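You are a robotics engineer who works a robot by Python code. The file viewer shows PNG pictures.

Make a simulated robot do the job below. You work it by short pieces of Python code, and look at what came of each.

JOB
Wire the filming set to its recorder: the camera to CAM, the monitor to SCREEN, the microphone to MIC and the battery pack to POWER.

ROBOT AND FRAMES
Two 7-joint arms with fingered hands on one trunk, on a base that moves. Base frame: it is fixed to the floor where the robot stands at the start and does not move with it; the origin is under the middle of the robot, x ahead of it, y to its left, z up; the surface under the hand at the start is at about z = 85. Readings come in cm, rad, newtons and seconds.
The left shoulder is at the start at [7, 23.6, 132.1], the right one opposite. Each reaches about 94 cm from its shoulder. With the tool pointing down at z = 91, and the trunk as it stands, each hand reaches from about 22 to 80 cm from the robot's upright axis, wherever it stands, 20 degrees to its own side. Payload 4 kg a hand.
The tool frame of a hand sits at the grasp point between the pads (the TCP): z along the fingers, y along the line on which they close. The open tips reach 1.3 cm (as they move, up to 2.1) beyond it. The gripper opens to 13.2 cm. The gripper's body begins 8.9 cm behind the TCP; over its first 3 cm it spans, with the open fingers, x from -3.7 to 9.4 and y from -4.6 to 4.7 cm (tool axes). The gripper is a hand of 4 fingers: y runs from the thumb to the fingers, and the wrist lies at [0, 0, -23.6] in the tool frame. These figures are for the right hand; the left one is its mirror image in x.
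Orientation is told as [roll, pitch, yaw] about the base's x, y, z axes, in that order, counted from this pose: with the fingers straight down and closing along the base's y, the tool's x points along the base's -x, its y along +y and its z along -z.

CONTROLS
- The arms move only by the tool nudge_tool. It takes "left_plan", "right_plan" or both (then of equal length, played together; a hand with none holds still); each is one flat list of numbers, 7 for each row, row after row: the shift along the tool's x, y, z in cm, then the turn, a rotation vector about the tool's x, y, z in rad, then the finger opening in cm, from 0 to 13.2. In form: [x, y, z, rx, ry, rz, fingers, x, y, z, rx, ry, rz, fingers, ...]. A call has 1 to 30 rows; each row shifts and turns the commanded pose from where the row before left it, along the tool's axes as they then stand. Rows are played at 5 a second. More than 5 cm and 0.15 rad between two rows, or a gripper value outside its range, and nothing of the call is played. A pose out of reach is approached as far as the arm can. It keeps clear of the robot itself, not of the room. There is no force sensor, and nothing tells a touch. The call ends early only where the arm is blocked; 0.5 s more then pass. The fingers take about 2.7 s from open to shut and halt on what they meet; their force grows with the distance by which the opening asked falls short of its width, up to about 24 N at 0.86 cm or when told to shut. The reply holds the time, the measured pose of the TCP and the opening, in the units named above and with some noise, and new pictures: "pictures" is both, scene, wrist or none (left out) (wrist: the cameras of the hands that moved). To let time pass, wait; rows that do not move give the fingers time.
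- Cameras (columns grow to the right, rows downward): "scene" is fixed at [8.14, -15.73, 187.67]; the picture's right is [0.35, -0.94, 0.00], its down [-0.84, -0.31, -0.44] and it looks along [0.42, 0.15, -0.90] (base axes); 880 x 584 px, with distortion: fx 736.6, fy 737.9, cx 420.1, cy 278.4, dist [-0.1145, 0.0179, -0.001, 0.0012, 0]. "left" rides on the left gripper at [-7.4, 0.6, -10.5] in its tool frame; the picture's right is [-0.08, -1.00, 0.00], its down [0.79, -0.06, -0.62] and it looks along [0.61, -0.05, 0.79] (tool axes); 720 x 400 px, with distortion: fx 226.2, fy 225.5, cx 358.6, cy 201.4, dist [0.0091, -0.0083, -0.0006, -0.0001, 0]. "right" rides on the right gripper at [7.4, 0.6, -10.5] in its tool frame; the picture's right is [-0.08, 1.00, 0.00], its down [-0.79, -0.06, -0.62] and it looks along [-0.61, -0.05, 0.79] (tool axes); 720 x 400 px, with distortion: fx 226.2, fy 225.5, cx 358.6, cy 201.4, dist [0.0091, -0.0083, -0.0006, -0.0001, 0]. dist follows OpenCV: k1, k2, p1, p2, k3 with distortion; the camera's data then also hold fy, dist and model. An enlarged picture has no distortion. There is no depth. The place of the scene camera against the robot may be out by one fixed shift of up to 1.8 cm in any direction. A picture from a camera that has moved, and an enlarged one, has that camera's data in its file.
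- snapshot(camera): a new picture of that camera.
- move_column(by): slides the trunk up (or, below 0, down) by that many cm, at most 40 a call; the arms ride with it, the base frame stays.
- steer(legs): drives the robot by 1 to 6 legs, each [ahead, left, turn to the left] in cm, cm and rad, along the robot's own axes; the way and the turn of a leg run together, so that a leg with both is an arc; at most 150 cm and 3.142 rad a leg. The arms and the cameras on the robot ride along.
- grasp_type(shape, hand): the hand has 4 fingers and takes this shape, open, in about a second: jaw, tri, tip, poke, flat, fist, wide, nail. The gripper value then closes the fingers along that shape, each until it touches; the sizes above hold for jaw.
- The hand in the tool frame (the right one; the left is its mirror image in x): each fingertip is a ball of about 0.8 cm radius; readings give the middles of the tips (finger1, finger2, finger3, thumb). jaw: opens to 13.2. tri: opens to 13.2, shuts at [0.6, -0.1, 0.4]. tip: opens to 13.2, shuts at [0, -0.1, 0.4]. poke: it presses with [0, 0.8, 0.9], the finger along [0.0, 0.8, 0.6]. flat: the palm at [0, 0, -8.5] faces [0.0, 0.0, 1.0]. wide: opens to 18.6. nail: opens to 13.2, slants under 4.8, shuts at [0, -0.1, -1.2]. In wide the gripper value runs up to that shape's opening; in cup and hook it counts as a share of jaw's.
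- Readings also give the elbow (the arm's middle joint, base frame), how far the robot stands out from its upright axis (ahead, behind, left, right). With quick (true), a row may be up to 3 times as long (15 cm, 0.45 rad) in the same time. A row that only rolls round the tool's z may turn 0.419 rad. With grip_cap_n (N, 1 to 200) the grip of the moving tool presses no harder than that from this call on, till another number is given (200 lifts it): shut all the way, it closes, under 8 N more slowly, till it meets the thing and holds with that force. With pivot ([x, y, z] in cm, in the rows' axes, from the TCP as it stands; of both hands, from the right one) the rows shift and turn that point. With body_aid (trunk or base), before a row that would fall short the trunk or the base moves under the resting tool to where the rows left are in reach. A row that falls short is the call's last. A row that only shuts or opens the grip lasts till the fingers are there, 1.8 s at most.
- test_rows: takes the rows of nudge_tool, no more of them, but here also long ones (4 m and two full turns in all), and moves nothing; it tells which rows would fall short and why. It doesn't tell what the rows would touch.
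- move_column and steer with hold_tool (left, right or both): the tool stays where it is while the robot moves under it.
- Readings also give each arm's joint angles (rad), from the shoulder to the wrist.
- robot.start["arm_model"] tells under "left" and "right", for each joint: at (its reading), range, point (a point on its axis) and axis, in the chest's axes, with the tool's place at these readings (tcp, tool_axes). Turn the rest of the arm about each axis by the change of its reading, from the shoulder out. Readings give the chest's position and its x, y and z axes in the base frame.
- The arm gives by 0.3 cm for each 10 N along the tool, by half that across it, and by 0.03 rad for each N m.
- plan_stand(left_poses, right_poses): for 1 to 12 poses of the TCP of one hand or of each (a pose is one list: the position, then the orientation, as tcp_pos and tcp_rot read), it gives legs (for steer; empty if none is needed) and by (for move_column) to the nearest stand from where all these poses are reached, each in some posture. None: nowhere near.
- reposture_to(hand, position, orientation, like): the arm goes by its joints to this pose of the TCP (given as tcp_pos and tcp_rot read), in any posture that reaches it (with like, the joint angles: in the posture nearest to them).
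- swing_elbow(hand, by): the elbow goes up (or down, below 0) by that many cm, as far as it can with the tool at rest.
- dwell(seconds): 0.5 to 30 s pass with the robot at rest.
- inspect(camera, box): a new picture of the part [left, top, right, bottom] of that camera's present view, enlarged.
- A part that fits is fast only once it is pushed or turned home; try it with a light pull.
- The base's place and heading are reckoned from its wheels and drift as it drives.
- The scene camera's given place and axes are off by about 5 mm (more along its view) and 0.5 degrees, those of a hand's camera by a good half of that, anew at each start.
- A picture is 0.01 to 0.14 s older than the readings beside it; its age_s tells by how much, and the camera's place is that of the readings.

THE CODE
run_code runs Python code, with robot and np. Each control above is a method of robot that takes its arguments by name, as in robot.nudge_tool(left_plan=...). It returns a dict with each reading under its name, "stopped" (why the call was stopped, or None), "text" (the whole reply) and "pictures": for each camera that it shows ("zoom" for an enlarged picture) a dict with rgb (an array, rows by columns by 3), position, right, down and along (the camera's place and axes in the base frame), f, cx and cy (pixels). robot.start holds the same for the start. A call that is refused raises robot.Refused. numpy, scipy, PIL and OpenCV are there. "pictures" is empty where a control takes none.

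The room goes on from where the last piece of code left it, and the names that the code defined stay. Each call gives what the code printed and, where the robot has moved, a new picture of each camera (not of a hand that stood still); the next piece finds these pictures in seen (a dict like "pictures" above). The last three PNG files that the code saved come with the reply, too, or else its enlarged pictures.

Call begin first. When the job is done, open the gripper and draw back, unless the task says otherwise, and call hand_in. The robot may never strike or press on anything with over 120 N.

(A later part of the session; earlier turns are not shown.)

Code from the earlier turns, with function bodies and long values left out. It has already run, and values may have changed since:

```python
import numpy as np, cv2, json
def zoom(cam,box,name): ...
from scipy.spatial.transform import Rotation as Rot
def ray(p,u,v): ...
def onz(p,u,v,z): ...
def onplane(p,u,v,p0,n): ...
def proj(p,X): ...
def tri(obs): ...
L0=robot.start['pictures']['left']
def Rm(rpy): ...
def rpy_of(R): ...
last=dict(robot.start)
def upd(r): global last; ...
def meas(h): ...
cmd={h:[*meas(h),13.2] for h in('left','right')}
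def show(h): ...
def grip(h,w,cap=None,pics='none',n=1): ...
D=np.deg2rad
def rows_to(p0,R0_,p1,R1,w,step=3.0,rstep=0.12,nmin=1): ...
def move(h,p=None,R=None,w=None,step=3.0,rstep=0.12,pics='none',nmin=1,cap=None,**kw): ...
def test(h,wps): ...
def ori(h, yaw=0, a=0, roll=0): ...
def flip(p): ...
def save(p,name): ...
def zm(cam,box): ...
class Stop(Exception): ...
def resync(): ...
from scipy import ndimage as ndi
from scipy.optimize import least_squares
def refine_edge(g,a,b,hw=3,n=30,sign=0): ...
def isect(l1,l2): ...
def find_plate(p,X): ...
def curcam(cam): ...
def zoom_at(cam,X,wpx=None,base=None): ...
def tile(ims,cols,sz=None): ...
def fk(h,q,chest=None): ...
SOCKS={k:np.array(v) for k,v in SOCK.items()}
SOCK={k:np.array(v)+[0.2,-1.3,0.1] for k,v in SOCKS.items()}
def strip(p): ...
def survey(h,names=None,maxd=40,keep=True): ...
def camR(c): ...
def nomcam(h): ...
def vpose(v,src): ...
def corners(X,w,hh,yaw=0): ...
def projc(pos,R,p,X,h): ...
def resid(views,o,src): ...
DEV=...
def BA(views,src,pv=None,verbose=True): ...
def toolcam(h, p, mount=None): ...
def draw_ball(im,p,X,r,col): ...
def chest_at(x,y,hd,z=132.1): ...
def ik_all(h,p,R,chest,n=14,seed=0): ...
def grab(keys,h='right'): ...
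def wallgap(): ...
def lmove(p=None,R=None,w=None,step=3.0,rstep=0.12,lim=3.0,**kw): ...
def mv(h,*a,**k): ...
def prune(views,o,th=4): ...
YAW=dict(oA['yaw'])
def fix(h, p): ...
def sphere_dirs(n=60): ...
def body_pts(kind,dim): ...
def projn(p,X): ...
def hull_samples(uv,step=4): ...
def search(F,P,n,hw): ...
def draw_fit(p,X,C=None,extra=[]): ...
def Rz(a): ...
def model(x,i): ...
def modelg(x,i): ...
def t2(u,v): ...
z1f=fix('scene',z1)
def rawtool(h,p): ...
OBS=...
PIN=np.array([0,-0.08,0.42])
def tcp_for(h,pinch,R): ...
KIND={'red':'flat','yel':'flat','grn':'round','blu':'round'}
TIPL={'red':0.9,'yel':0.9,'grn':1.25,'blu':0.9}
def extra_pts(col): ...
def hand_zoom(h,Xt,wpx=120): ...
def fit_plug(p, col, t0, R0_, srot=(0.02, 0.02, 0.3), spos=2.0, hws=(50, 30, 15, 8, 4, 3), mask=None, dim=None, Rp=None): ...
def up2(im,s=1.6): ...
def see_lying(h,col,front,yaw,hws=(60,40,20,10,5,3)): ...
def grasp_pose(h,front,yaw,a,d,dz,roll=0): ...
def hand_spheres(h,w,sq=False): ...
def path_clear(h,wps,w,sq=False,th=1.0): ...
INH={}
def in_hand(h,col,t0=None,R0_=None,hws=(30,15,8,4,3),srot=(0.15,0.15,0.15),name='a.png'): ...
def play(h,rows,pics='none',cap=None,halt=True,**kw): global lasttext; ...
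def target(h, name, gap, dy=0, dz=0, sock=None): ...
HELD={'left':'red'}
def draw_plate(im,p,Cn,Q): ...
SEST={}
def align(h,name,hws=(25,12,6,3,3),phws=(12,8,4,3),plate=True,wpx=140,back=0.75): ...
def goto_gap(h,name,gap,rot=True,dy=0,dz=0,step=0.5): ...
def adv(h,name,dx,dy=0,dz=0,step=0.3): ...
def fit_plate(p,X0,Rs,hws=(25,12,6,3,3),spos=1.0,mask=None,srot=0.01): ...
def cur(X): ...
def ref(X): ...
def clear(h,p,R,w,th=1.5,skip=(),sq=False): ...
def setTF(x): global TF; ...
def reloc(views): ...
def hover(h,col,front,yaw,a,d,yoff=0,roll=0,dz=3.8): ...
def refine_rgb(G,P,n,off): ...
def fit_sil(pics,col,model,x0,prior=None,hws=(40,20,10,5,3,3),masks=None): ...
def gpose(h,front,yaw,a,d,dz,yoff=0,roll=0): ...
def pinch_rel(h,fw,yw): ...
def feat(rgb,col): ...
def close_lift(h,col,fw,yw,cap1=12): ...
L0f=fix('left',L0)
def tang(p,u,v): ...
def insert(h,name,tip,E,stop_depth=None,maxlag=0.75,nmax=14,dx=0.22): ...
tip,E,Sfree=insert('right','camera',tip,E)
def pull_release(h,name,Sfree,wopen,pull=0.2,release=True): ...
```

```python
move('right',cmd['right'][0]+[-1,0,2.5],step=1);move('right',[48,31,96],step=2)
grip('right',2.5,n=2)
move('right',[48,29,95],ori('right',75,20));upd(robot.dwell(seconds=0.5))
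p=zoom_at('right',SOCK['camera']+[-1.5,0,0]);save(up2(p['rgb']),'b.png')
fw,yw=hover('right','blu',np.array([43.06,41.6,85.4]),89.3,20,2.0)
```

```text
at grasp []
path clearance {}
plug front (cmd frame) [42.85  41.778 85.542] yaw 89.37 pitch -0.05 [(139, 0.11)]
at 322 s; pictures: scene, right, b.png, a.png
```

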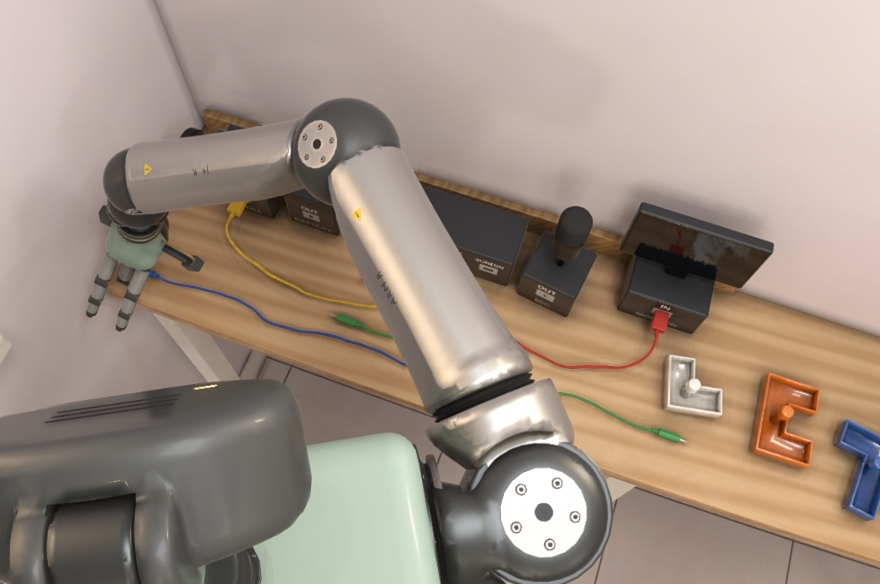

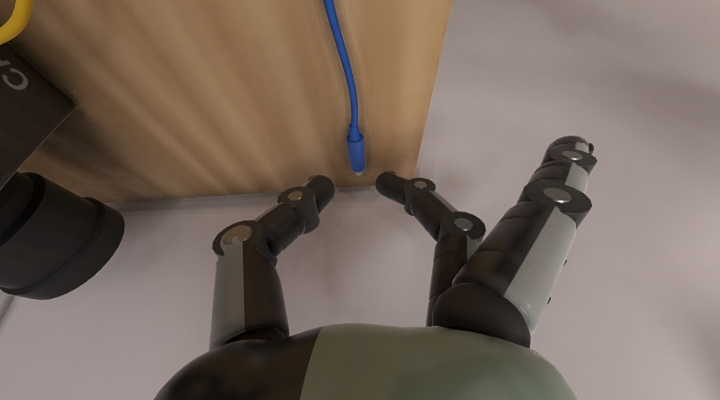

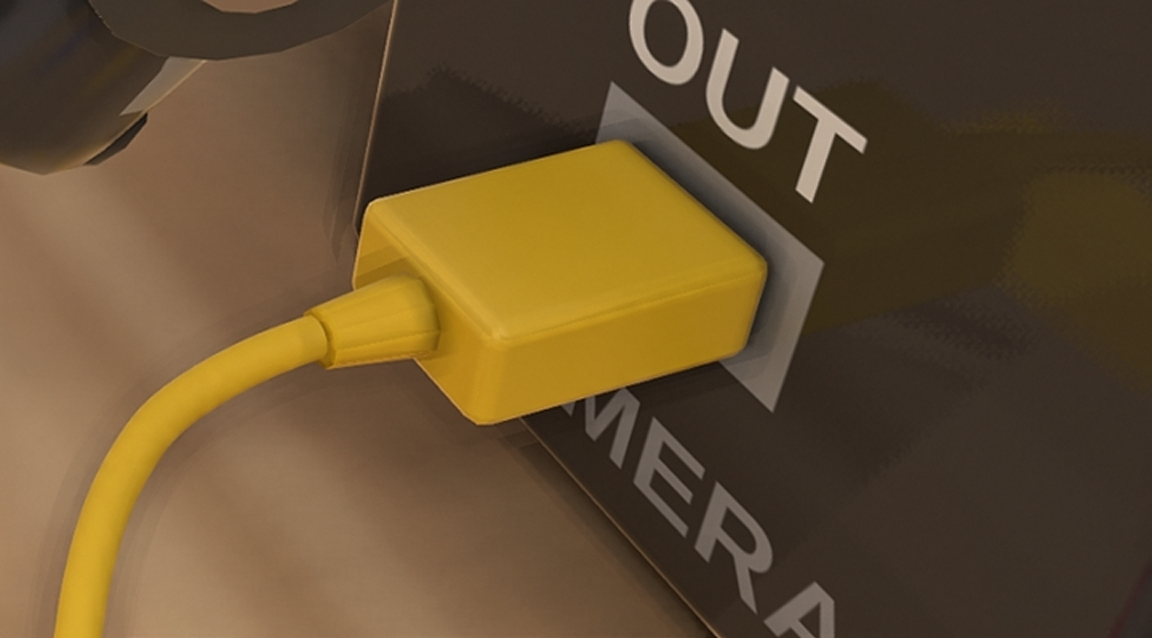

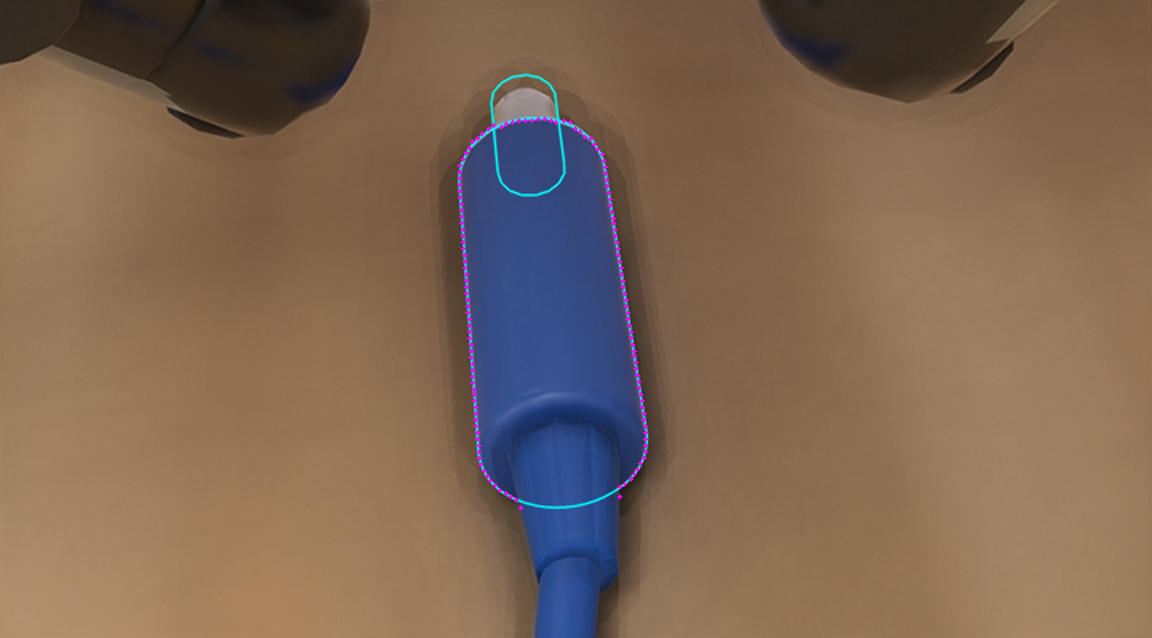

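```python
def descend(h,col,fw,yw,a,d,yoff=0,roll=0,dzc=0.7):
    P,R=gpose(h,fw,yw,a,d,1.35,yoff,roll);print(clear(h,P-[0,0,.6],R,cmd[h][2],th=1.0,skip=('table',)))
    mv(h,P+[0,0,1.3],R,step=1.5);mv(h,P,R,step=0.7)
    fw,yw=see_lying(h,col,fw,yw,hws=(25,15,8,4,3));pinch_rel(h,fw,yw)
    P,R=gpose(h,fw,yw,a,d,dzc-0.2,yoff,roll);mv(h,P,R,step=0.3)
    fw,yw=see_lying(h,col,fw,yw,hws=(25,15,8,4,3));pinch_rel(h,fw,yw);return fw,yw
fw2,yw2=descend('right','blu',fw,yw,20,1.8)
HELD['right']='blu';INH['right']=(cmd['right'][1].T@(fw2-cmd['right'][0]),cmd['right'][1].T@Rz(D(yw2)))
grip('right',0,cap=7,n=6);print(last['right_width'],last['right_fingertips'])
_=in_hand('right','blu',name='b.png')
```

```text
[]
plug front (cmd frame) [42.777 41.989 85.502] yaw 89.34 pitch -0.09 [(114, 0.3)]
pinch rel plug front [-2.01  -0.076  1.39 ] meas-cmd [ 0.202 -0.106 -0.147]
plug front (cmd frame) [42.813 42.024 85.221] yaw 89.41 pitch -0.07 [(98, 0.45)]
pinch rel plug front [-1.836  0.037  0.781] meas-cmd [ 0.095 -0.146  0.183]
0.55 [[2.29, 9.2, -0.41], [0.07, 0.93, 0.51], [-2.37, 9.01, -0.22], [-0.02, -1.46, 0.36]]
in hand [-1.345 -0.159  1.718] pinch in plug frame [-1.721  0.071  0.732] world rpy [-0.003  0.952 89.077] [(86, 0.32)]
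at 328 s; pictures: scene, right, a.png, b.png
```

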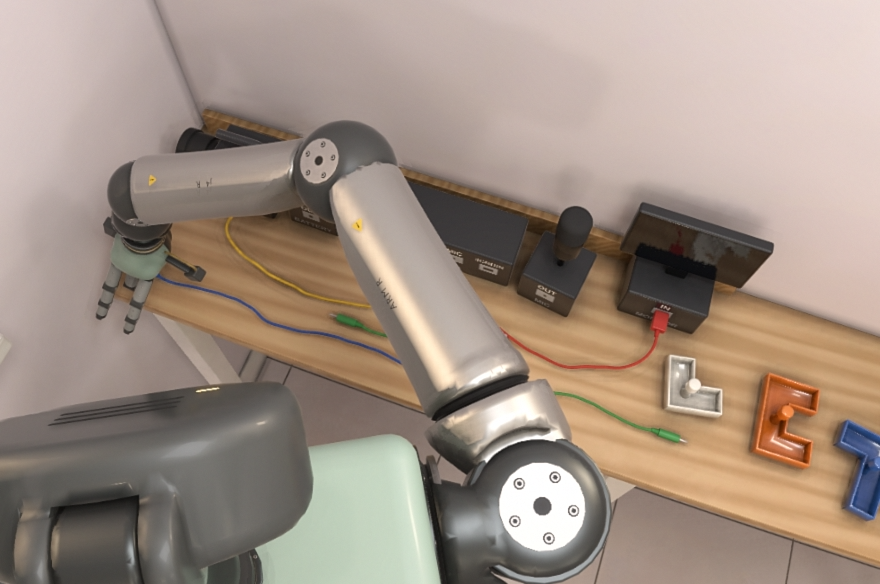

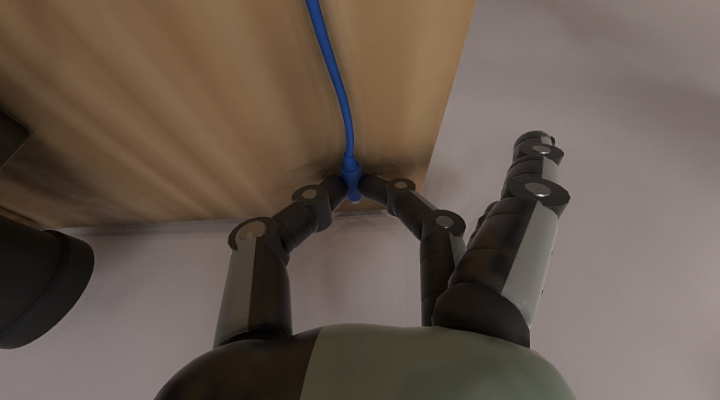

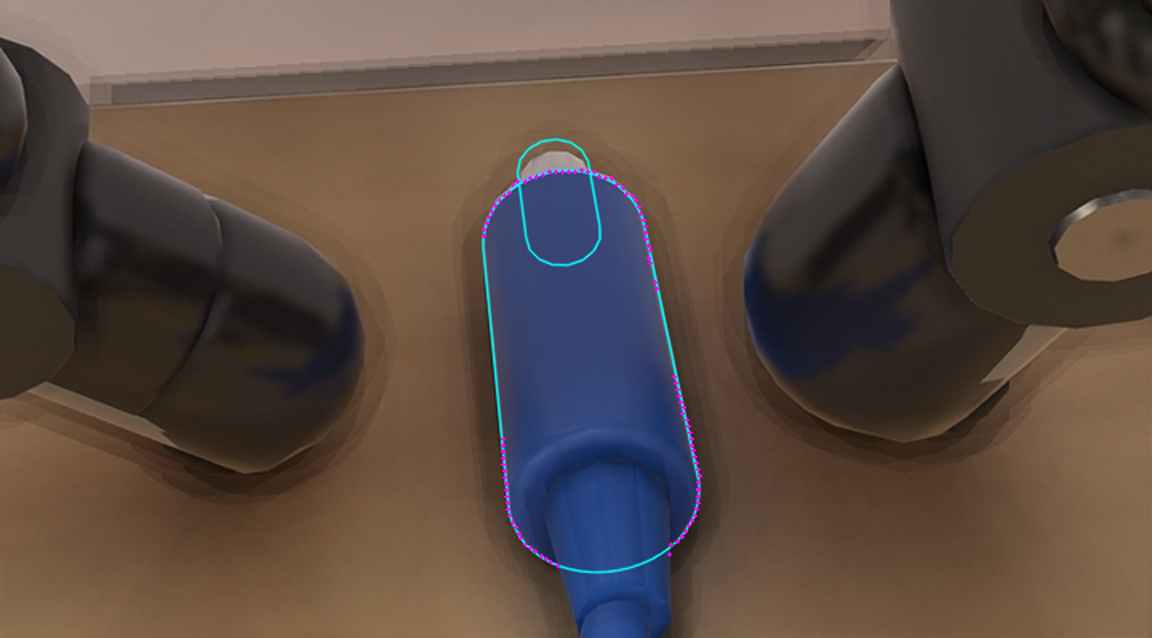

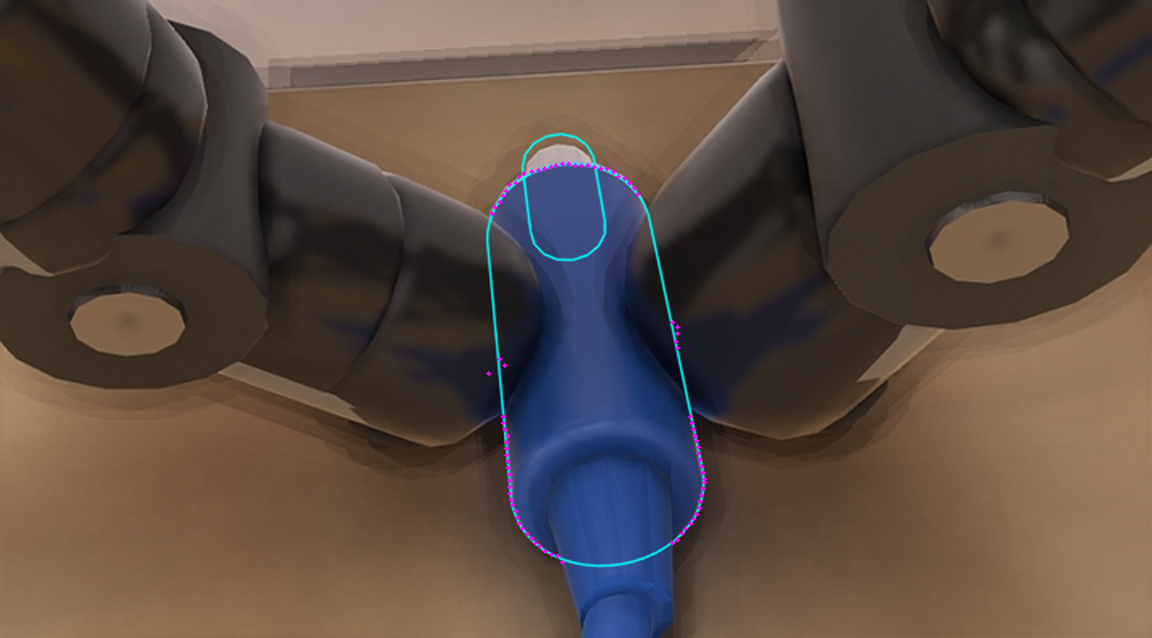

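```python
move('right',cmd['right'][0]+[0,0,1.2],step=0.3);upd(robot.dwell(seconds=1));print(last['right_width'],last['right_fingertips'])
_,_,i0=in_hand('right','blu',name=None)
upd(robot.dwell(seconds=3));print(last['right_width'],last['right_fingertips'])
_,_,i1=in_hand('right','blu',name=None)
save(tile([i0[:396],i1[:396]],2),'a.png')
```

```text
0.43 [[2.25, 9.05, -0.34], [0.07, 0.93, 0.51], [-2.33, 9.13, -0.29], [-0.02, -1.46, 0.36]]
in hand [-1.394 -0.134  1.835] pinch in plug frame [-1.795  0.035  0.853] world rpy [-0.006  0.003 88.729] [(85, 0.34)]
0.43 [[2.25, 9.05, -0.34], [0.07, 0.93, 0.51], [-2.33, 9.13, -0.29], [-0.02, -1.46, 0.36]]
in hand [-1.42  -0.145  1.847] pinch in plug frame [-1.813  0.04   0.876] world rpy [-0.005 -0.653 88.55 ] [(90, 0.49)]
at 333 s; pictures: scene, right, a.png
```

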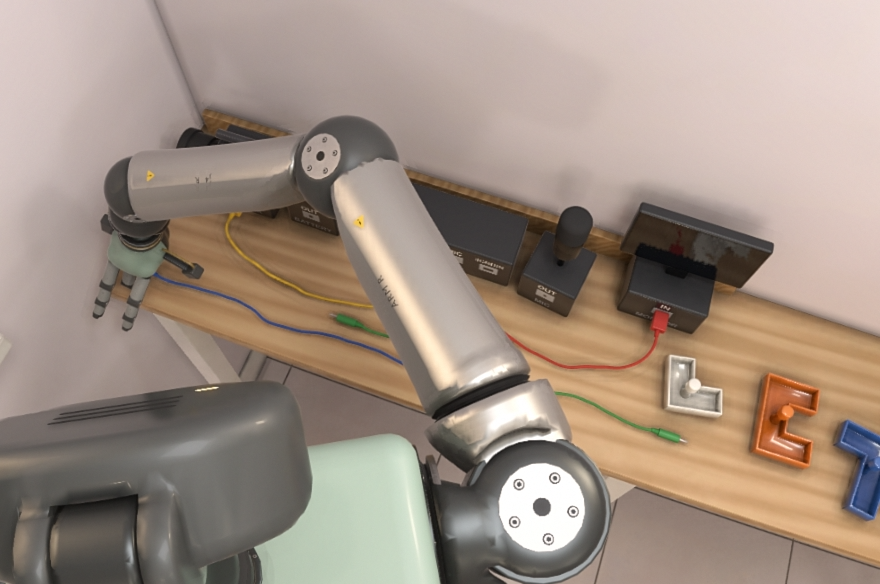

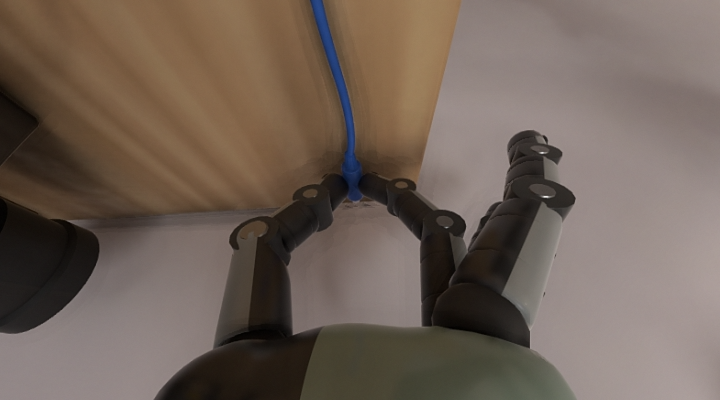

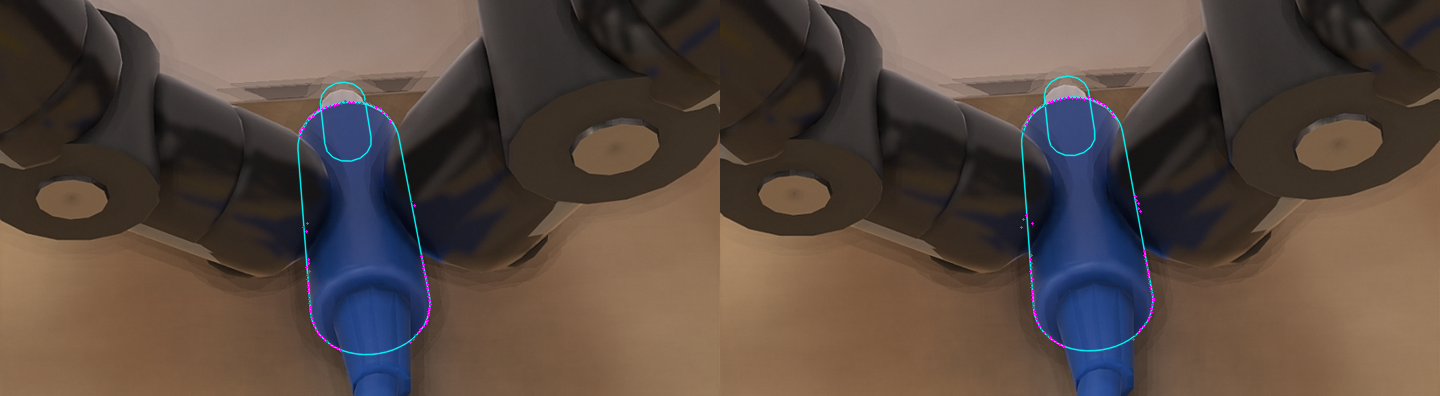

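```python
ims=[]
for cap in(12,200):
    grip('right',0,cap=cap,n=4);upd(robot.dwell(seconds=2));print(cap,last['right_width'],last['right_fingertips'])
    t,Rp,i0=in_hand('right','blu',name=None);ims.append(i0[:396])
    if (Rp.T@(PIN-t))[2]>1.05: break
upd(robot.dwell(seconds=4));t,Rp,i0=in_hand('right','blu',name=None);ims.append(i0[:396]);print(last['right_width'])
save(tile(ims,2),'a.png')
```

```text
12 0.44 [[2.32, 8.42, 0.11], [0.07, 0.93, 0.51], [-2.27, 9.17, -0.25], [-0.03, -1.26, 0.39]]
in hand [-1.429 -0.134  1.863] pinch in plug frame [-1.827  0.034  0.887] world rpy [-0.007 -0.614 88.727] [(86, 0.5)]
200 0.39 [[2.24, 9.1, -0.29], [0.07, 0.93, 0.51], [-2.34, 9.6, -0.55], [-0.03, -1.26, 0.39]]
in hand [-1.39  -0.117  1.841] pinch in plug frame [-1.793  0.016  0.86 ] world rpy [-0.006 -0.017 88.688] [(87, 0.35)]
in hand [-1.384 -0.115  1.83 ] pinch in plug frame [-1.784  0.016  0.85 ] world rpy [-0.006  0.049 88.717] [(88, 0.37)]
0.39
at 343 s; pictures: scene, a.png
```

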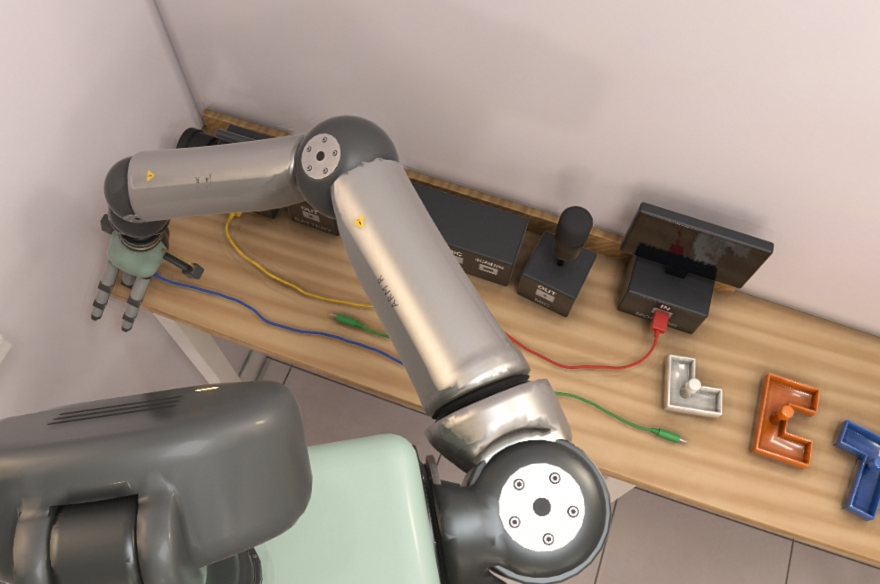

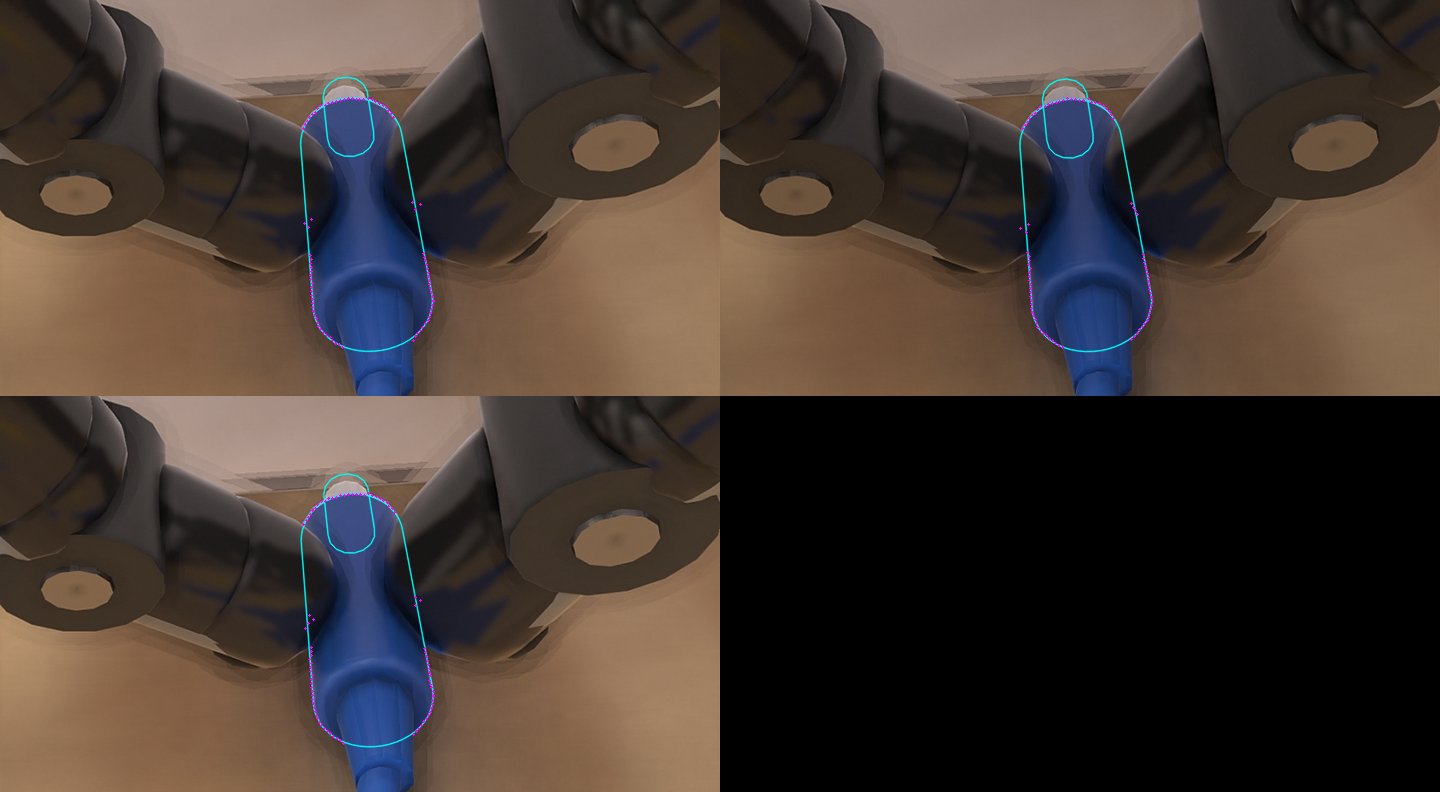

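```python
def target(h,name,gap,dy=0,dz=0,sock=None,roll=0):
    t,Rp=INH[h];Rs=Rz(YAW[DEV[name]]);S=SOCK[name] if sock is None else sock
    R=Rs@Rot.from_euler('x',D(roll)).as_matrix()@Rp.T;front=S+Rs@np.array([-gap-TIPL[HELD[h]],dy,dz]);return front-R@t,R
for roll in(35,42,50):
    print(roll,clear('right',*target('right','battery',-0.95,roll=roll),0.5,sq=True),clear('right',*target('right','battery',-0.95,roll=roll),2.5))
Pm,Rm_=target('right','battery',2.2,roll=45)
wps=[([43.5,38,95],ori('right',85,20)),([47,29,99],ori('right',50,20,10)),([51,21,97],ori('right',10,20,30)),(Pm+[-0.5,0,3],Rm_),(Pm,Rm_)]
res=path_clear('right',wps,0.5);test('right',wps+[target('right','battery',-0.95,roll=45)])
```

```text
35 [('camera', 'f3', 0.31), ('battery', 'thumb', 0.86), ('battery', 'f2', 0.9), ('battery', 'f3', 0.64)] [('camera', 'f3', 0.65), ('battery', 'thumb', 0.87), ('battery', 'f2', 0.89)]
42 [('camera', 'f3', 1.06), ('battery', 'thumb', 0.86), ('battery', 'f2', 0.91), ('battery', 'f3', 0.79)] [('battery', 'thumb', 0.87), ('battery', 'f2', 0.9)]
50 [('battery', 'thumb', 0.86), ('battery', 'f2', 0.91), ('battery', 'f3', 1.2)] [('battery', 'thumb', 0.87), ('battery', 'f2', 0.91)]
path clearance {}
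every row is in reach
right fingertips at the last pose, as now bent (base frame): [[55.2, 24.3, 95.7], [57.5, 18.4, 90.0], [59.4, 23.2, 97.4], [57.4, 16.8, 88.5]]
at 343 s; pictures: scene
```

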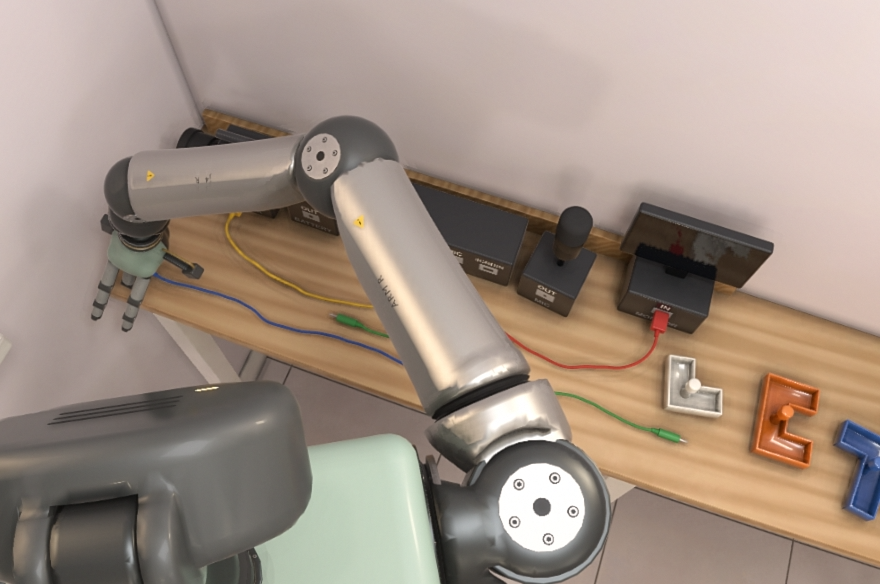

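```python
def armgap(h):
    _,_,pts=fk(h,last[h+'_joint angles']);g=99
    for a,b,r0,r1 in((pts[2],pts[3],6.5,8.7),(pts[3],pts[4],8.7,5.5)):
        for t in np.linspace(0,1,8):
            X=ref(a*(1-t)+b*t);r=r0*(1-t)+r1*t
            for n,(lo,hi,yaw) in OBS.items():
                if n=='wall': lo=[0,47.8,0]
                g=min(g,np.linalg.norm(np.maximum(0,np.maximum(np.array(lo)-X,X-np.array(hi))))-r)
    return g
OBS['sill']=([-60,41.5,100],[23,48,110],0)
def gmove(h,p=None,R=None,w=None,step=3.0,rstep=0.12,lim=2.5,**kw):
    p=cmd[h][0] if p is None else np.array(p,float);R=cmd[h][1] if R is None else R;w=cmd[h][2] if w is None else w
    rows=rows_to(cmd[h][0],cmd[h][1],p,R,w,step,rstep);i=0;r=None
    while i<len(rows):
        g0=armgap(h);n=int(np.clip((g0-lim)/3.5,1,6))
        r=play(h,rows[i:i+n],**kw);i+=n
        if armgap(h)<lim and armgap(h)<g0-0.3: show(h);raise Stop(h+' arm near an obstacle %.1f'%armgap(h))
    return r
mv=gmove
wps=[([43.5,38.5,103],ori('right',88,20)),([47,29,101],ori('right',50,20,10)),([51,21,97],ori('right',10,20,30))]
test('right',wps)
for p_,R_ in wps: gmove('right',p_,R_,step=1.5,rstep=0.08);show('right');print(armgap('right'))
_=in_hand('right','blu',hws=(15,8,4,3))
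```

```text
every row is in reach
right fingertips at the last pose, as now bent (base frame): [[47.4, 28.5, 101.0], [51.1, 21.9, 97.0], [51.7, 28.7, 102.9], [51.4, 20.0, 96.0]]
right pos [ 43.6   38.37 102.88] rot [0.001, -0.345, 1.539] w 0.37 cmd [ 43.5  38.5 103. ] j [1.963, -0.105, -1.922, 1.349, -0.942, 0.3, 0.552] elb [45.55, -1.03, 137.9] t 346.9
15.432615918974403
right pos [ 47.09  28.84 100.85] rot [0.181, -0.342, 0.808] w 0.37 cmd [ 47.  29. 101.] j [1.888, 0.195, -1.831, 1.724, -1.042, 0.014, 1.234] elb [51.58, -9.25, 135.79] t 350.8
11.133294833430195
right pos [51.14 20.83 96.96] rot [0.547, -0.302, -0.004] w 0.37 cmd [51. 21. 97.] j [1.726, 0.539, -1.843, 2.077, -0.935, -0.459, 1.861] elb [55.22, -20.48, 129.83] t 357.0
7.13743294849694
in hand [-1.346 -0.137  1.755] pinch in plug frame [-1.699  0.013  0.842] world rpy [29.997 -0.679  7.941] [(88, 0.21)]
at 357 s; pictures: scene, right, a.png
```

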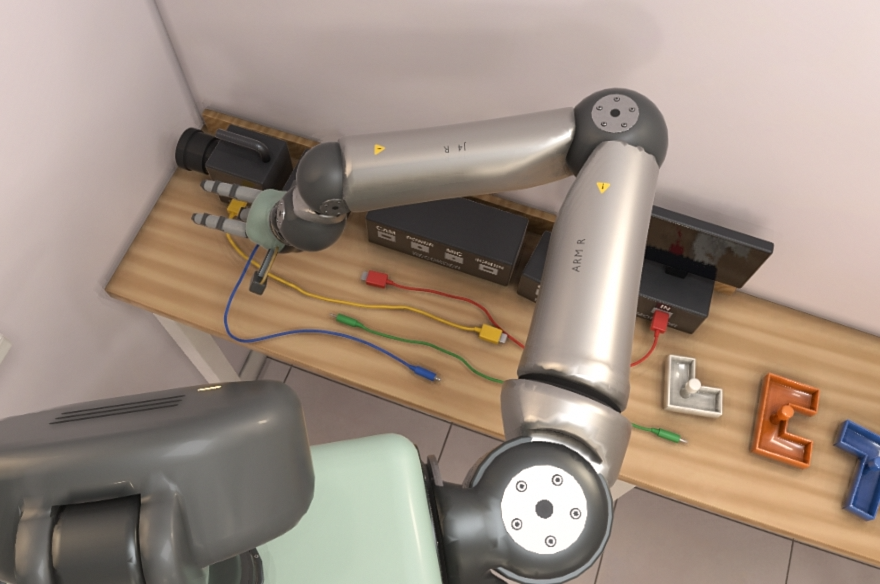

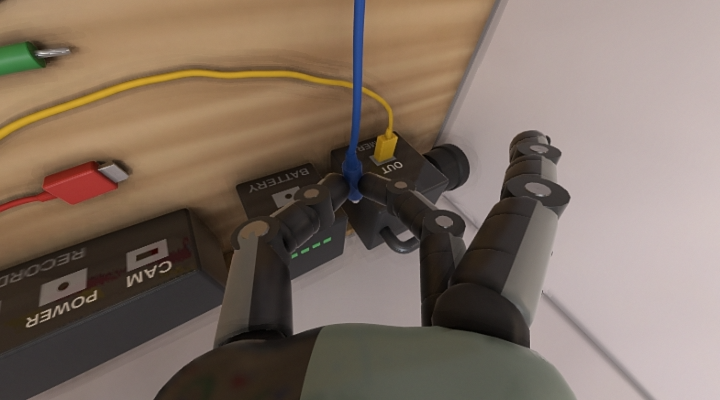

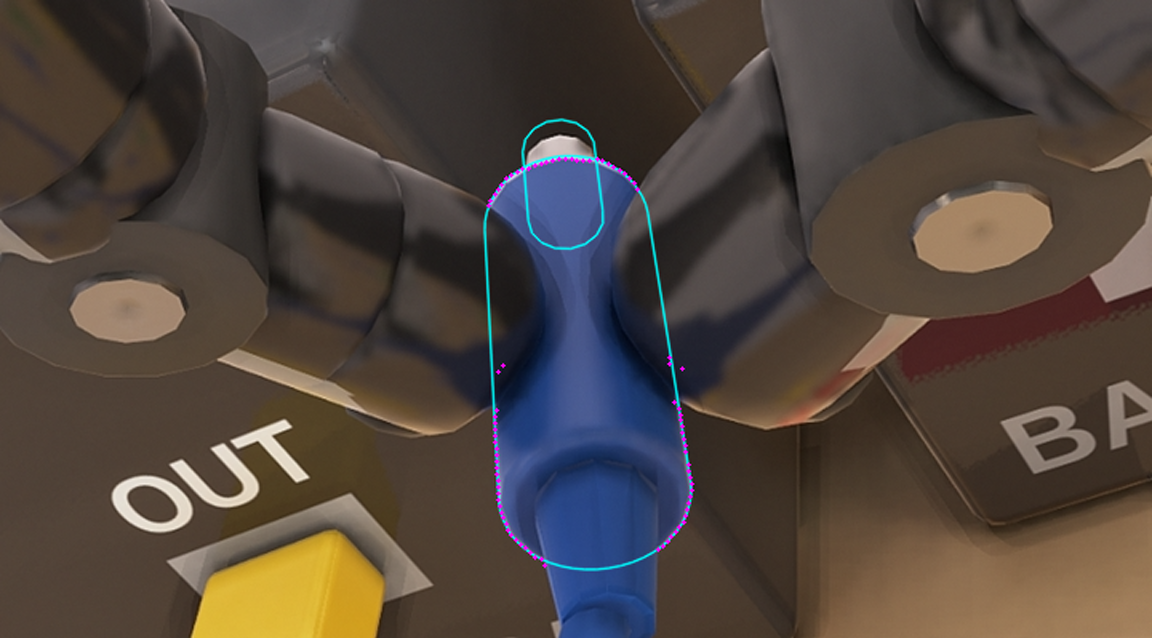

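```python
Pm,Rm_=target('right','battery',2.0,roll=43)
for p_,R_ in [(Pm+[-0.5,0,3],Rm_),(Pm,Rm_)]: gmove('right',p_,R_,step=1.2,rstep=0.07);show('right');print(armgap('right'))
tip,E=align('right','battery',phws=(15,8,4,3))
p=zoom_at('scene',SOCKS['battery']+[-1.5,0,0]);save(p['rgb'],'b.png')
```

```text
right pos [53.89 17.65 92.83] rot [0.778, -0.252, -0.243] w 0.0 cmd [53.855 17.752 92.74 ] j [1.527, 0.768, -1.922, 2.147, -0.515, -0.714, 1.635] elb [54.89, -28.11, 123.66] t 366.2
7.310803683076191
right pos [54.54 17.63 89.77] rot [0.777, -0.249, -0.24] w 0.0 cmd [54.355 17.752 89.74 ] j [1.456, 0.764, -1.948, 2.089, -0.4, -0.716, 1.518] elb [54.91, -28.32, 121.75] t 368.2
6.741076540436442
tip rel socket [-1.656 -0.243 -0.187] rpy [43.  0. -0.] | sock cmd [58.782 18.601 88.959] pinch [-1.699  0.013  0.842] [(0, None)] (array([27, 18, 28,  0]), 0.06)
   meas-cmd [ 0.165 -0.152  0.03 ] [-0.419 -0.062  0.407] w 0.0
at 369 s; pictures: scene, right, a.png, b.png
```

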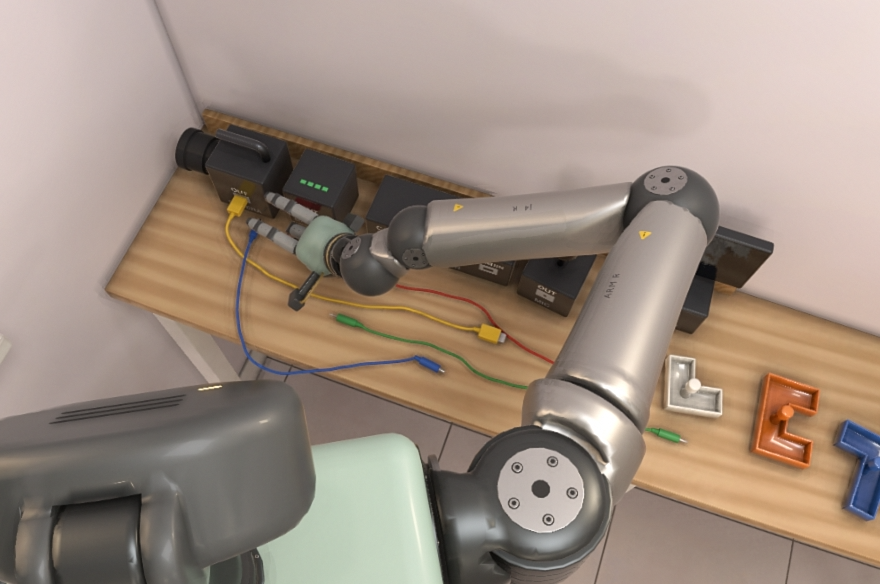

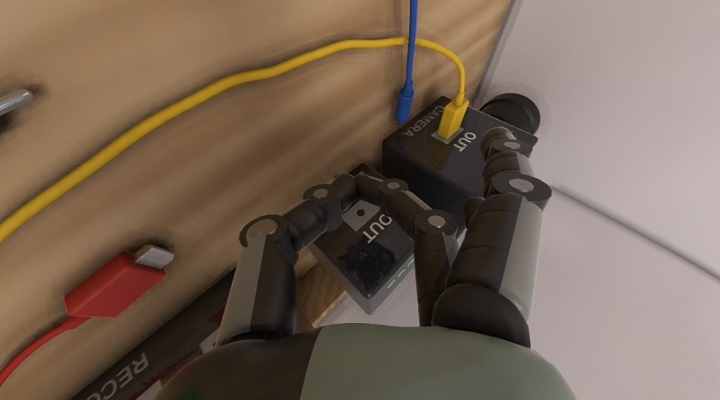

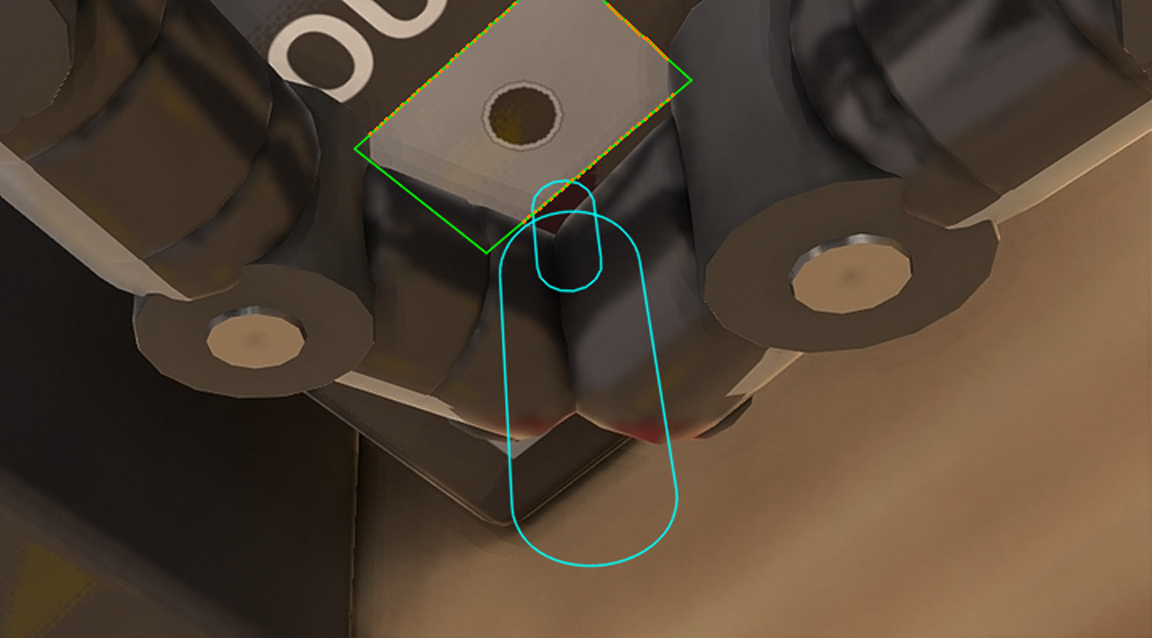

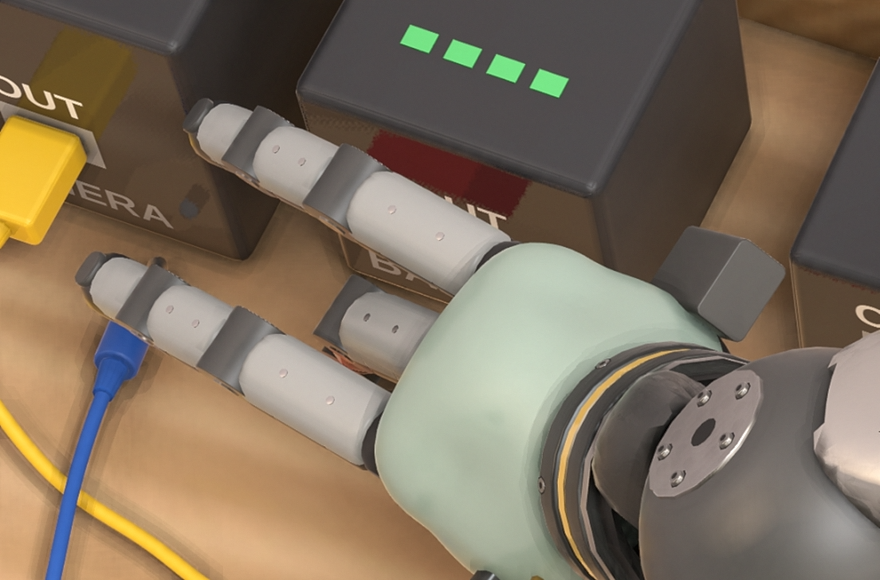

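```python
gmove('right',[51,18,96],ori('right',5,20,25),step=1.5);gmove('right',[47,20,96],ori('right',10,10,0));show('right')
upd(robot.dwell(seconds=0.5));TOP=curcam('right');save(up2(flip(TOP)['rgb'],2),'c.png')
upd(robot.grasp_type(shape='nail',hand='right'));cmd['right'][2]=13.2
ims=[]
for w in(2.4,1.0):
    r=grip('right',w,n=4);print(r['right_fingertips'],r['right_width'])
    ims.append(hand_zoom('right',[0,0,-1.6],160)['rgb'][:396])
save(up2(np.vstack(ims),1.5),'a.png')
```

```text
right pos [47.03 19.94 95.89] rot [-0.003, -0.179, 0.176] w 0.0 cmd [47. 20. 96.] j [1.911, 0.094, -1.963, 1.752, -1.232, 0.106, 1.969] elb [49.95, -6.39, 136.88] t 377.0
[[2.24, 10.28, -1.15], [-0.01, 2.01, -1.12], [-2.32, 10.21, -1.06], [-0.07, -2.21, -1.22]] 2.41
[[2.32, 10.07, -1.11], [-0.03, 1.34, -1.13], [-2.27, 10.06, -1.07], [-0.02, -1.4, -1.32]] 1.1
at 384 s; pictures: scene, right, c.png, a.png
```

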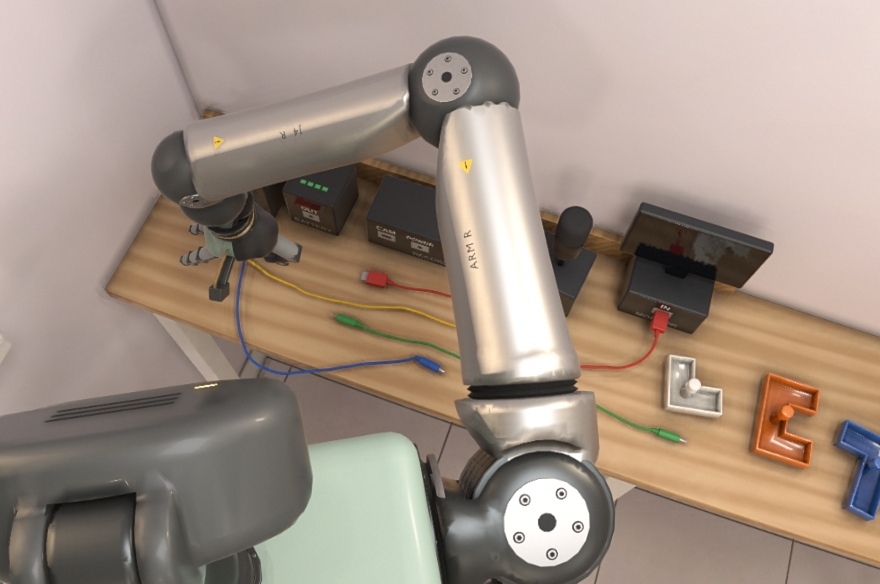

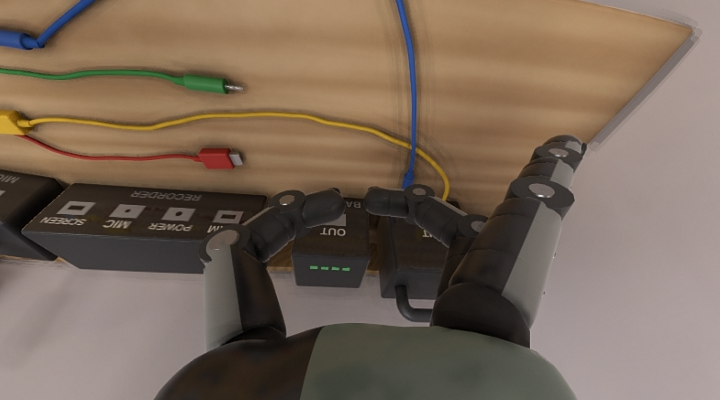

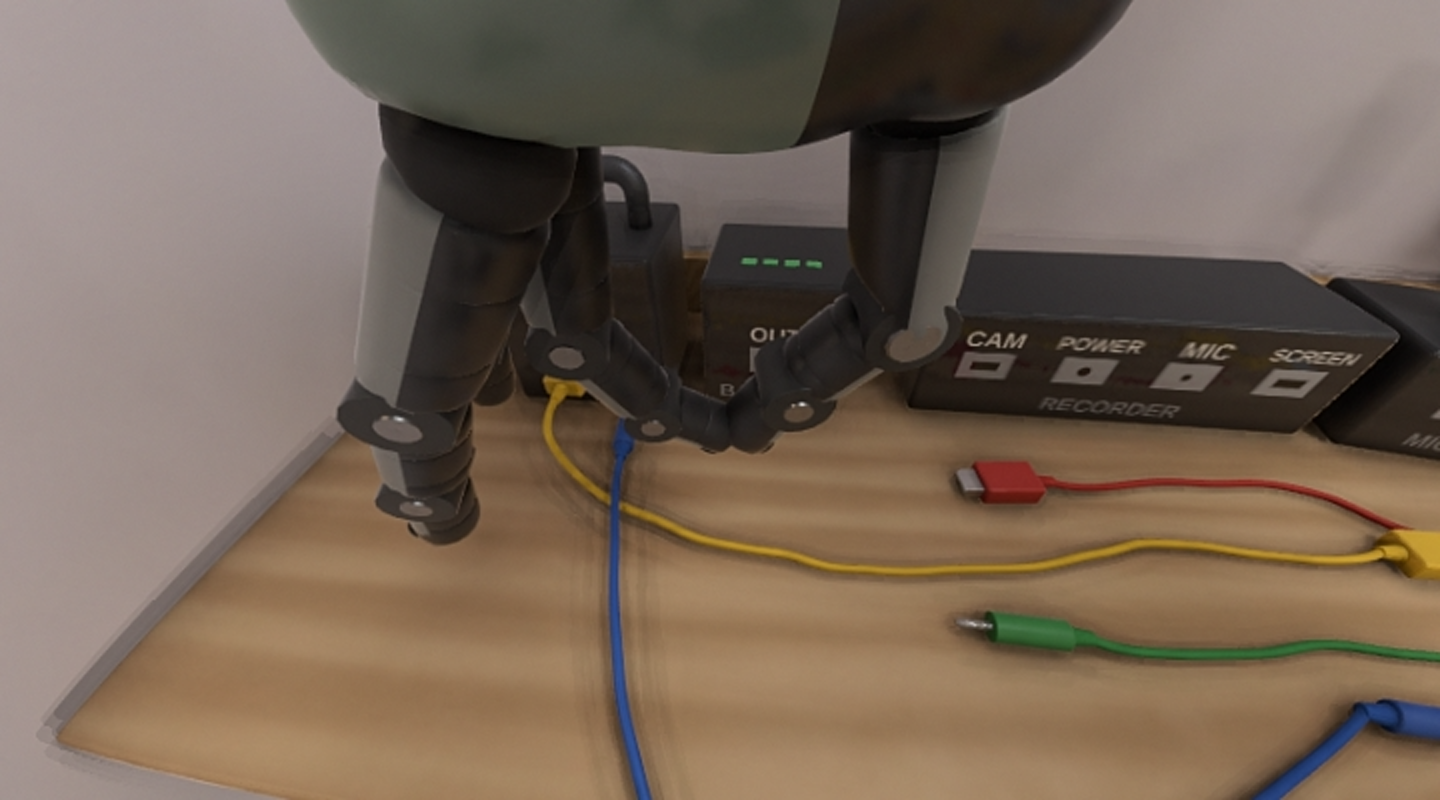

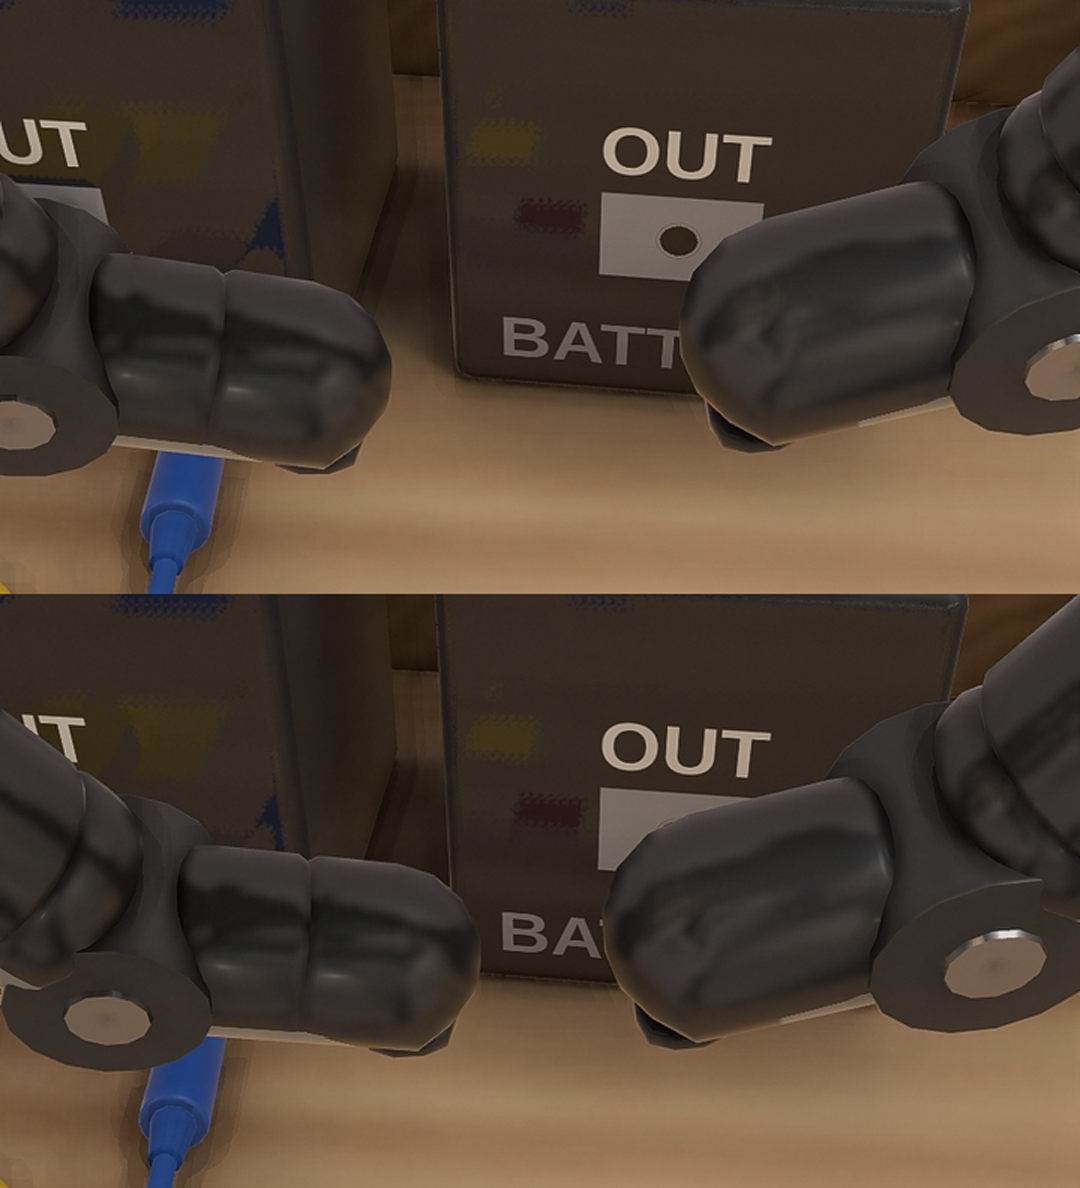

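```python
upd(robot.grasp_type(shape='tip',hand='right'));cmd['right'][2]=13.2;grip('right',6,n=3)
def view(h,box=None):
    upd(robot.dwell(seconds=0.5));return fix(h,zm(h,box or [150,0,570,233]))
gmove('right',[49,17,96],ori('right',20,0));V1=view('right')
gmove('right',[48,31,96],ori('right',0,5));V2=view('right')
def cable_pts(views,col,axis,vals,rng,zr=(84.8,92)):
    Ms=[]
    for p in views:
        m=(feat(p['rgb'],col)>0.5).astype(np.uint8);Ms.append(cv2.GaussianBlur(cv2.distanceTransform(m,cv2.DIST_L2,5).clip(0,6),(0,0),1.2))
    out=[]
    for v in vals:
        a,z=np.meshgrid(np.arange(*rng,0.04),np.arange(*zr,0.04));X=np.zeros((a.size,3));X[:,axis]=v;X[:,1-axis]=a.ravel();X[:,2]=z.ravel();sc=1
        for p,M in zip(views,Ms):
            uv=projn(p,X);sc=sc*ndi.map_coordinates(M,[uv[:,1],uv[:,0]],order=1)
        k=np.argmax(sc);out.append(X[k]);print(X[k],round(float(sc[k]),1))
    return np.array(out)
CB=cable_pts([V1,V2],'blu',0,np.arange(42,57,1.5),(18,32))
CY=cable_pts([V1,V2],'yel',0,[48,49.5,51],(20,32))
save(up2(np.vstack([V1['rgb'][:396],V2['rgb'][:396]]),1.4),'a.png')
```

```text
[42.   23.4  86.32] 11.6
[43.5  23.92 86.6 ] 10.3
[45.   24.44 86.68] 8.7
[46.5  24.84 86.72] 7.9
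[48.   25.24 86.72] 6.9
[49.5  25.72 86.44] 5.8
[51.   26.12 86.24] 4.8
[52.5  26.48 85.36] 0.0
[54.  26.4 87.4] 0.0
[55.5  26.8  86.12] 14.0
[48.   20.   87.24] 1.4
[49.5  23.08 85.4 ] 11.1
[51.   27.92 86.84] 9.5
at 392 s; pictures: scene, right, a.png
```

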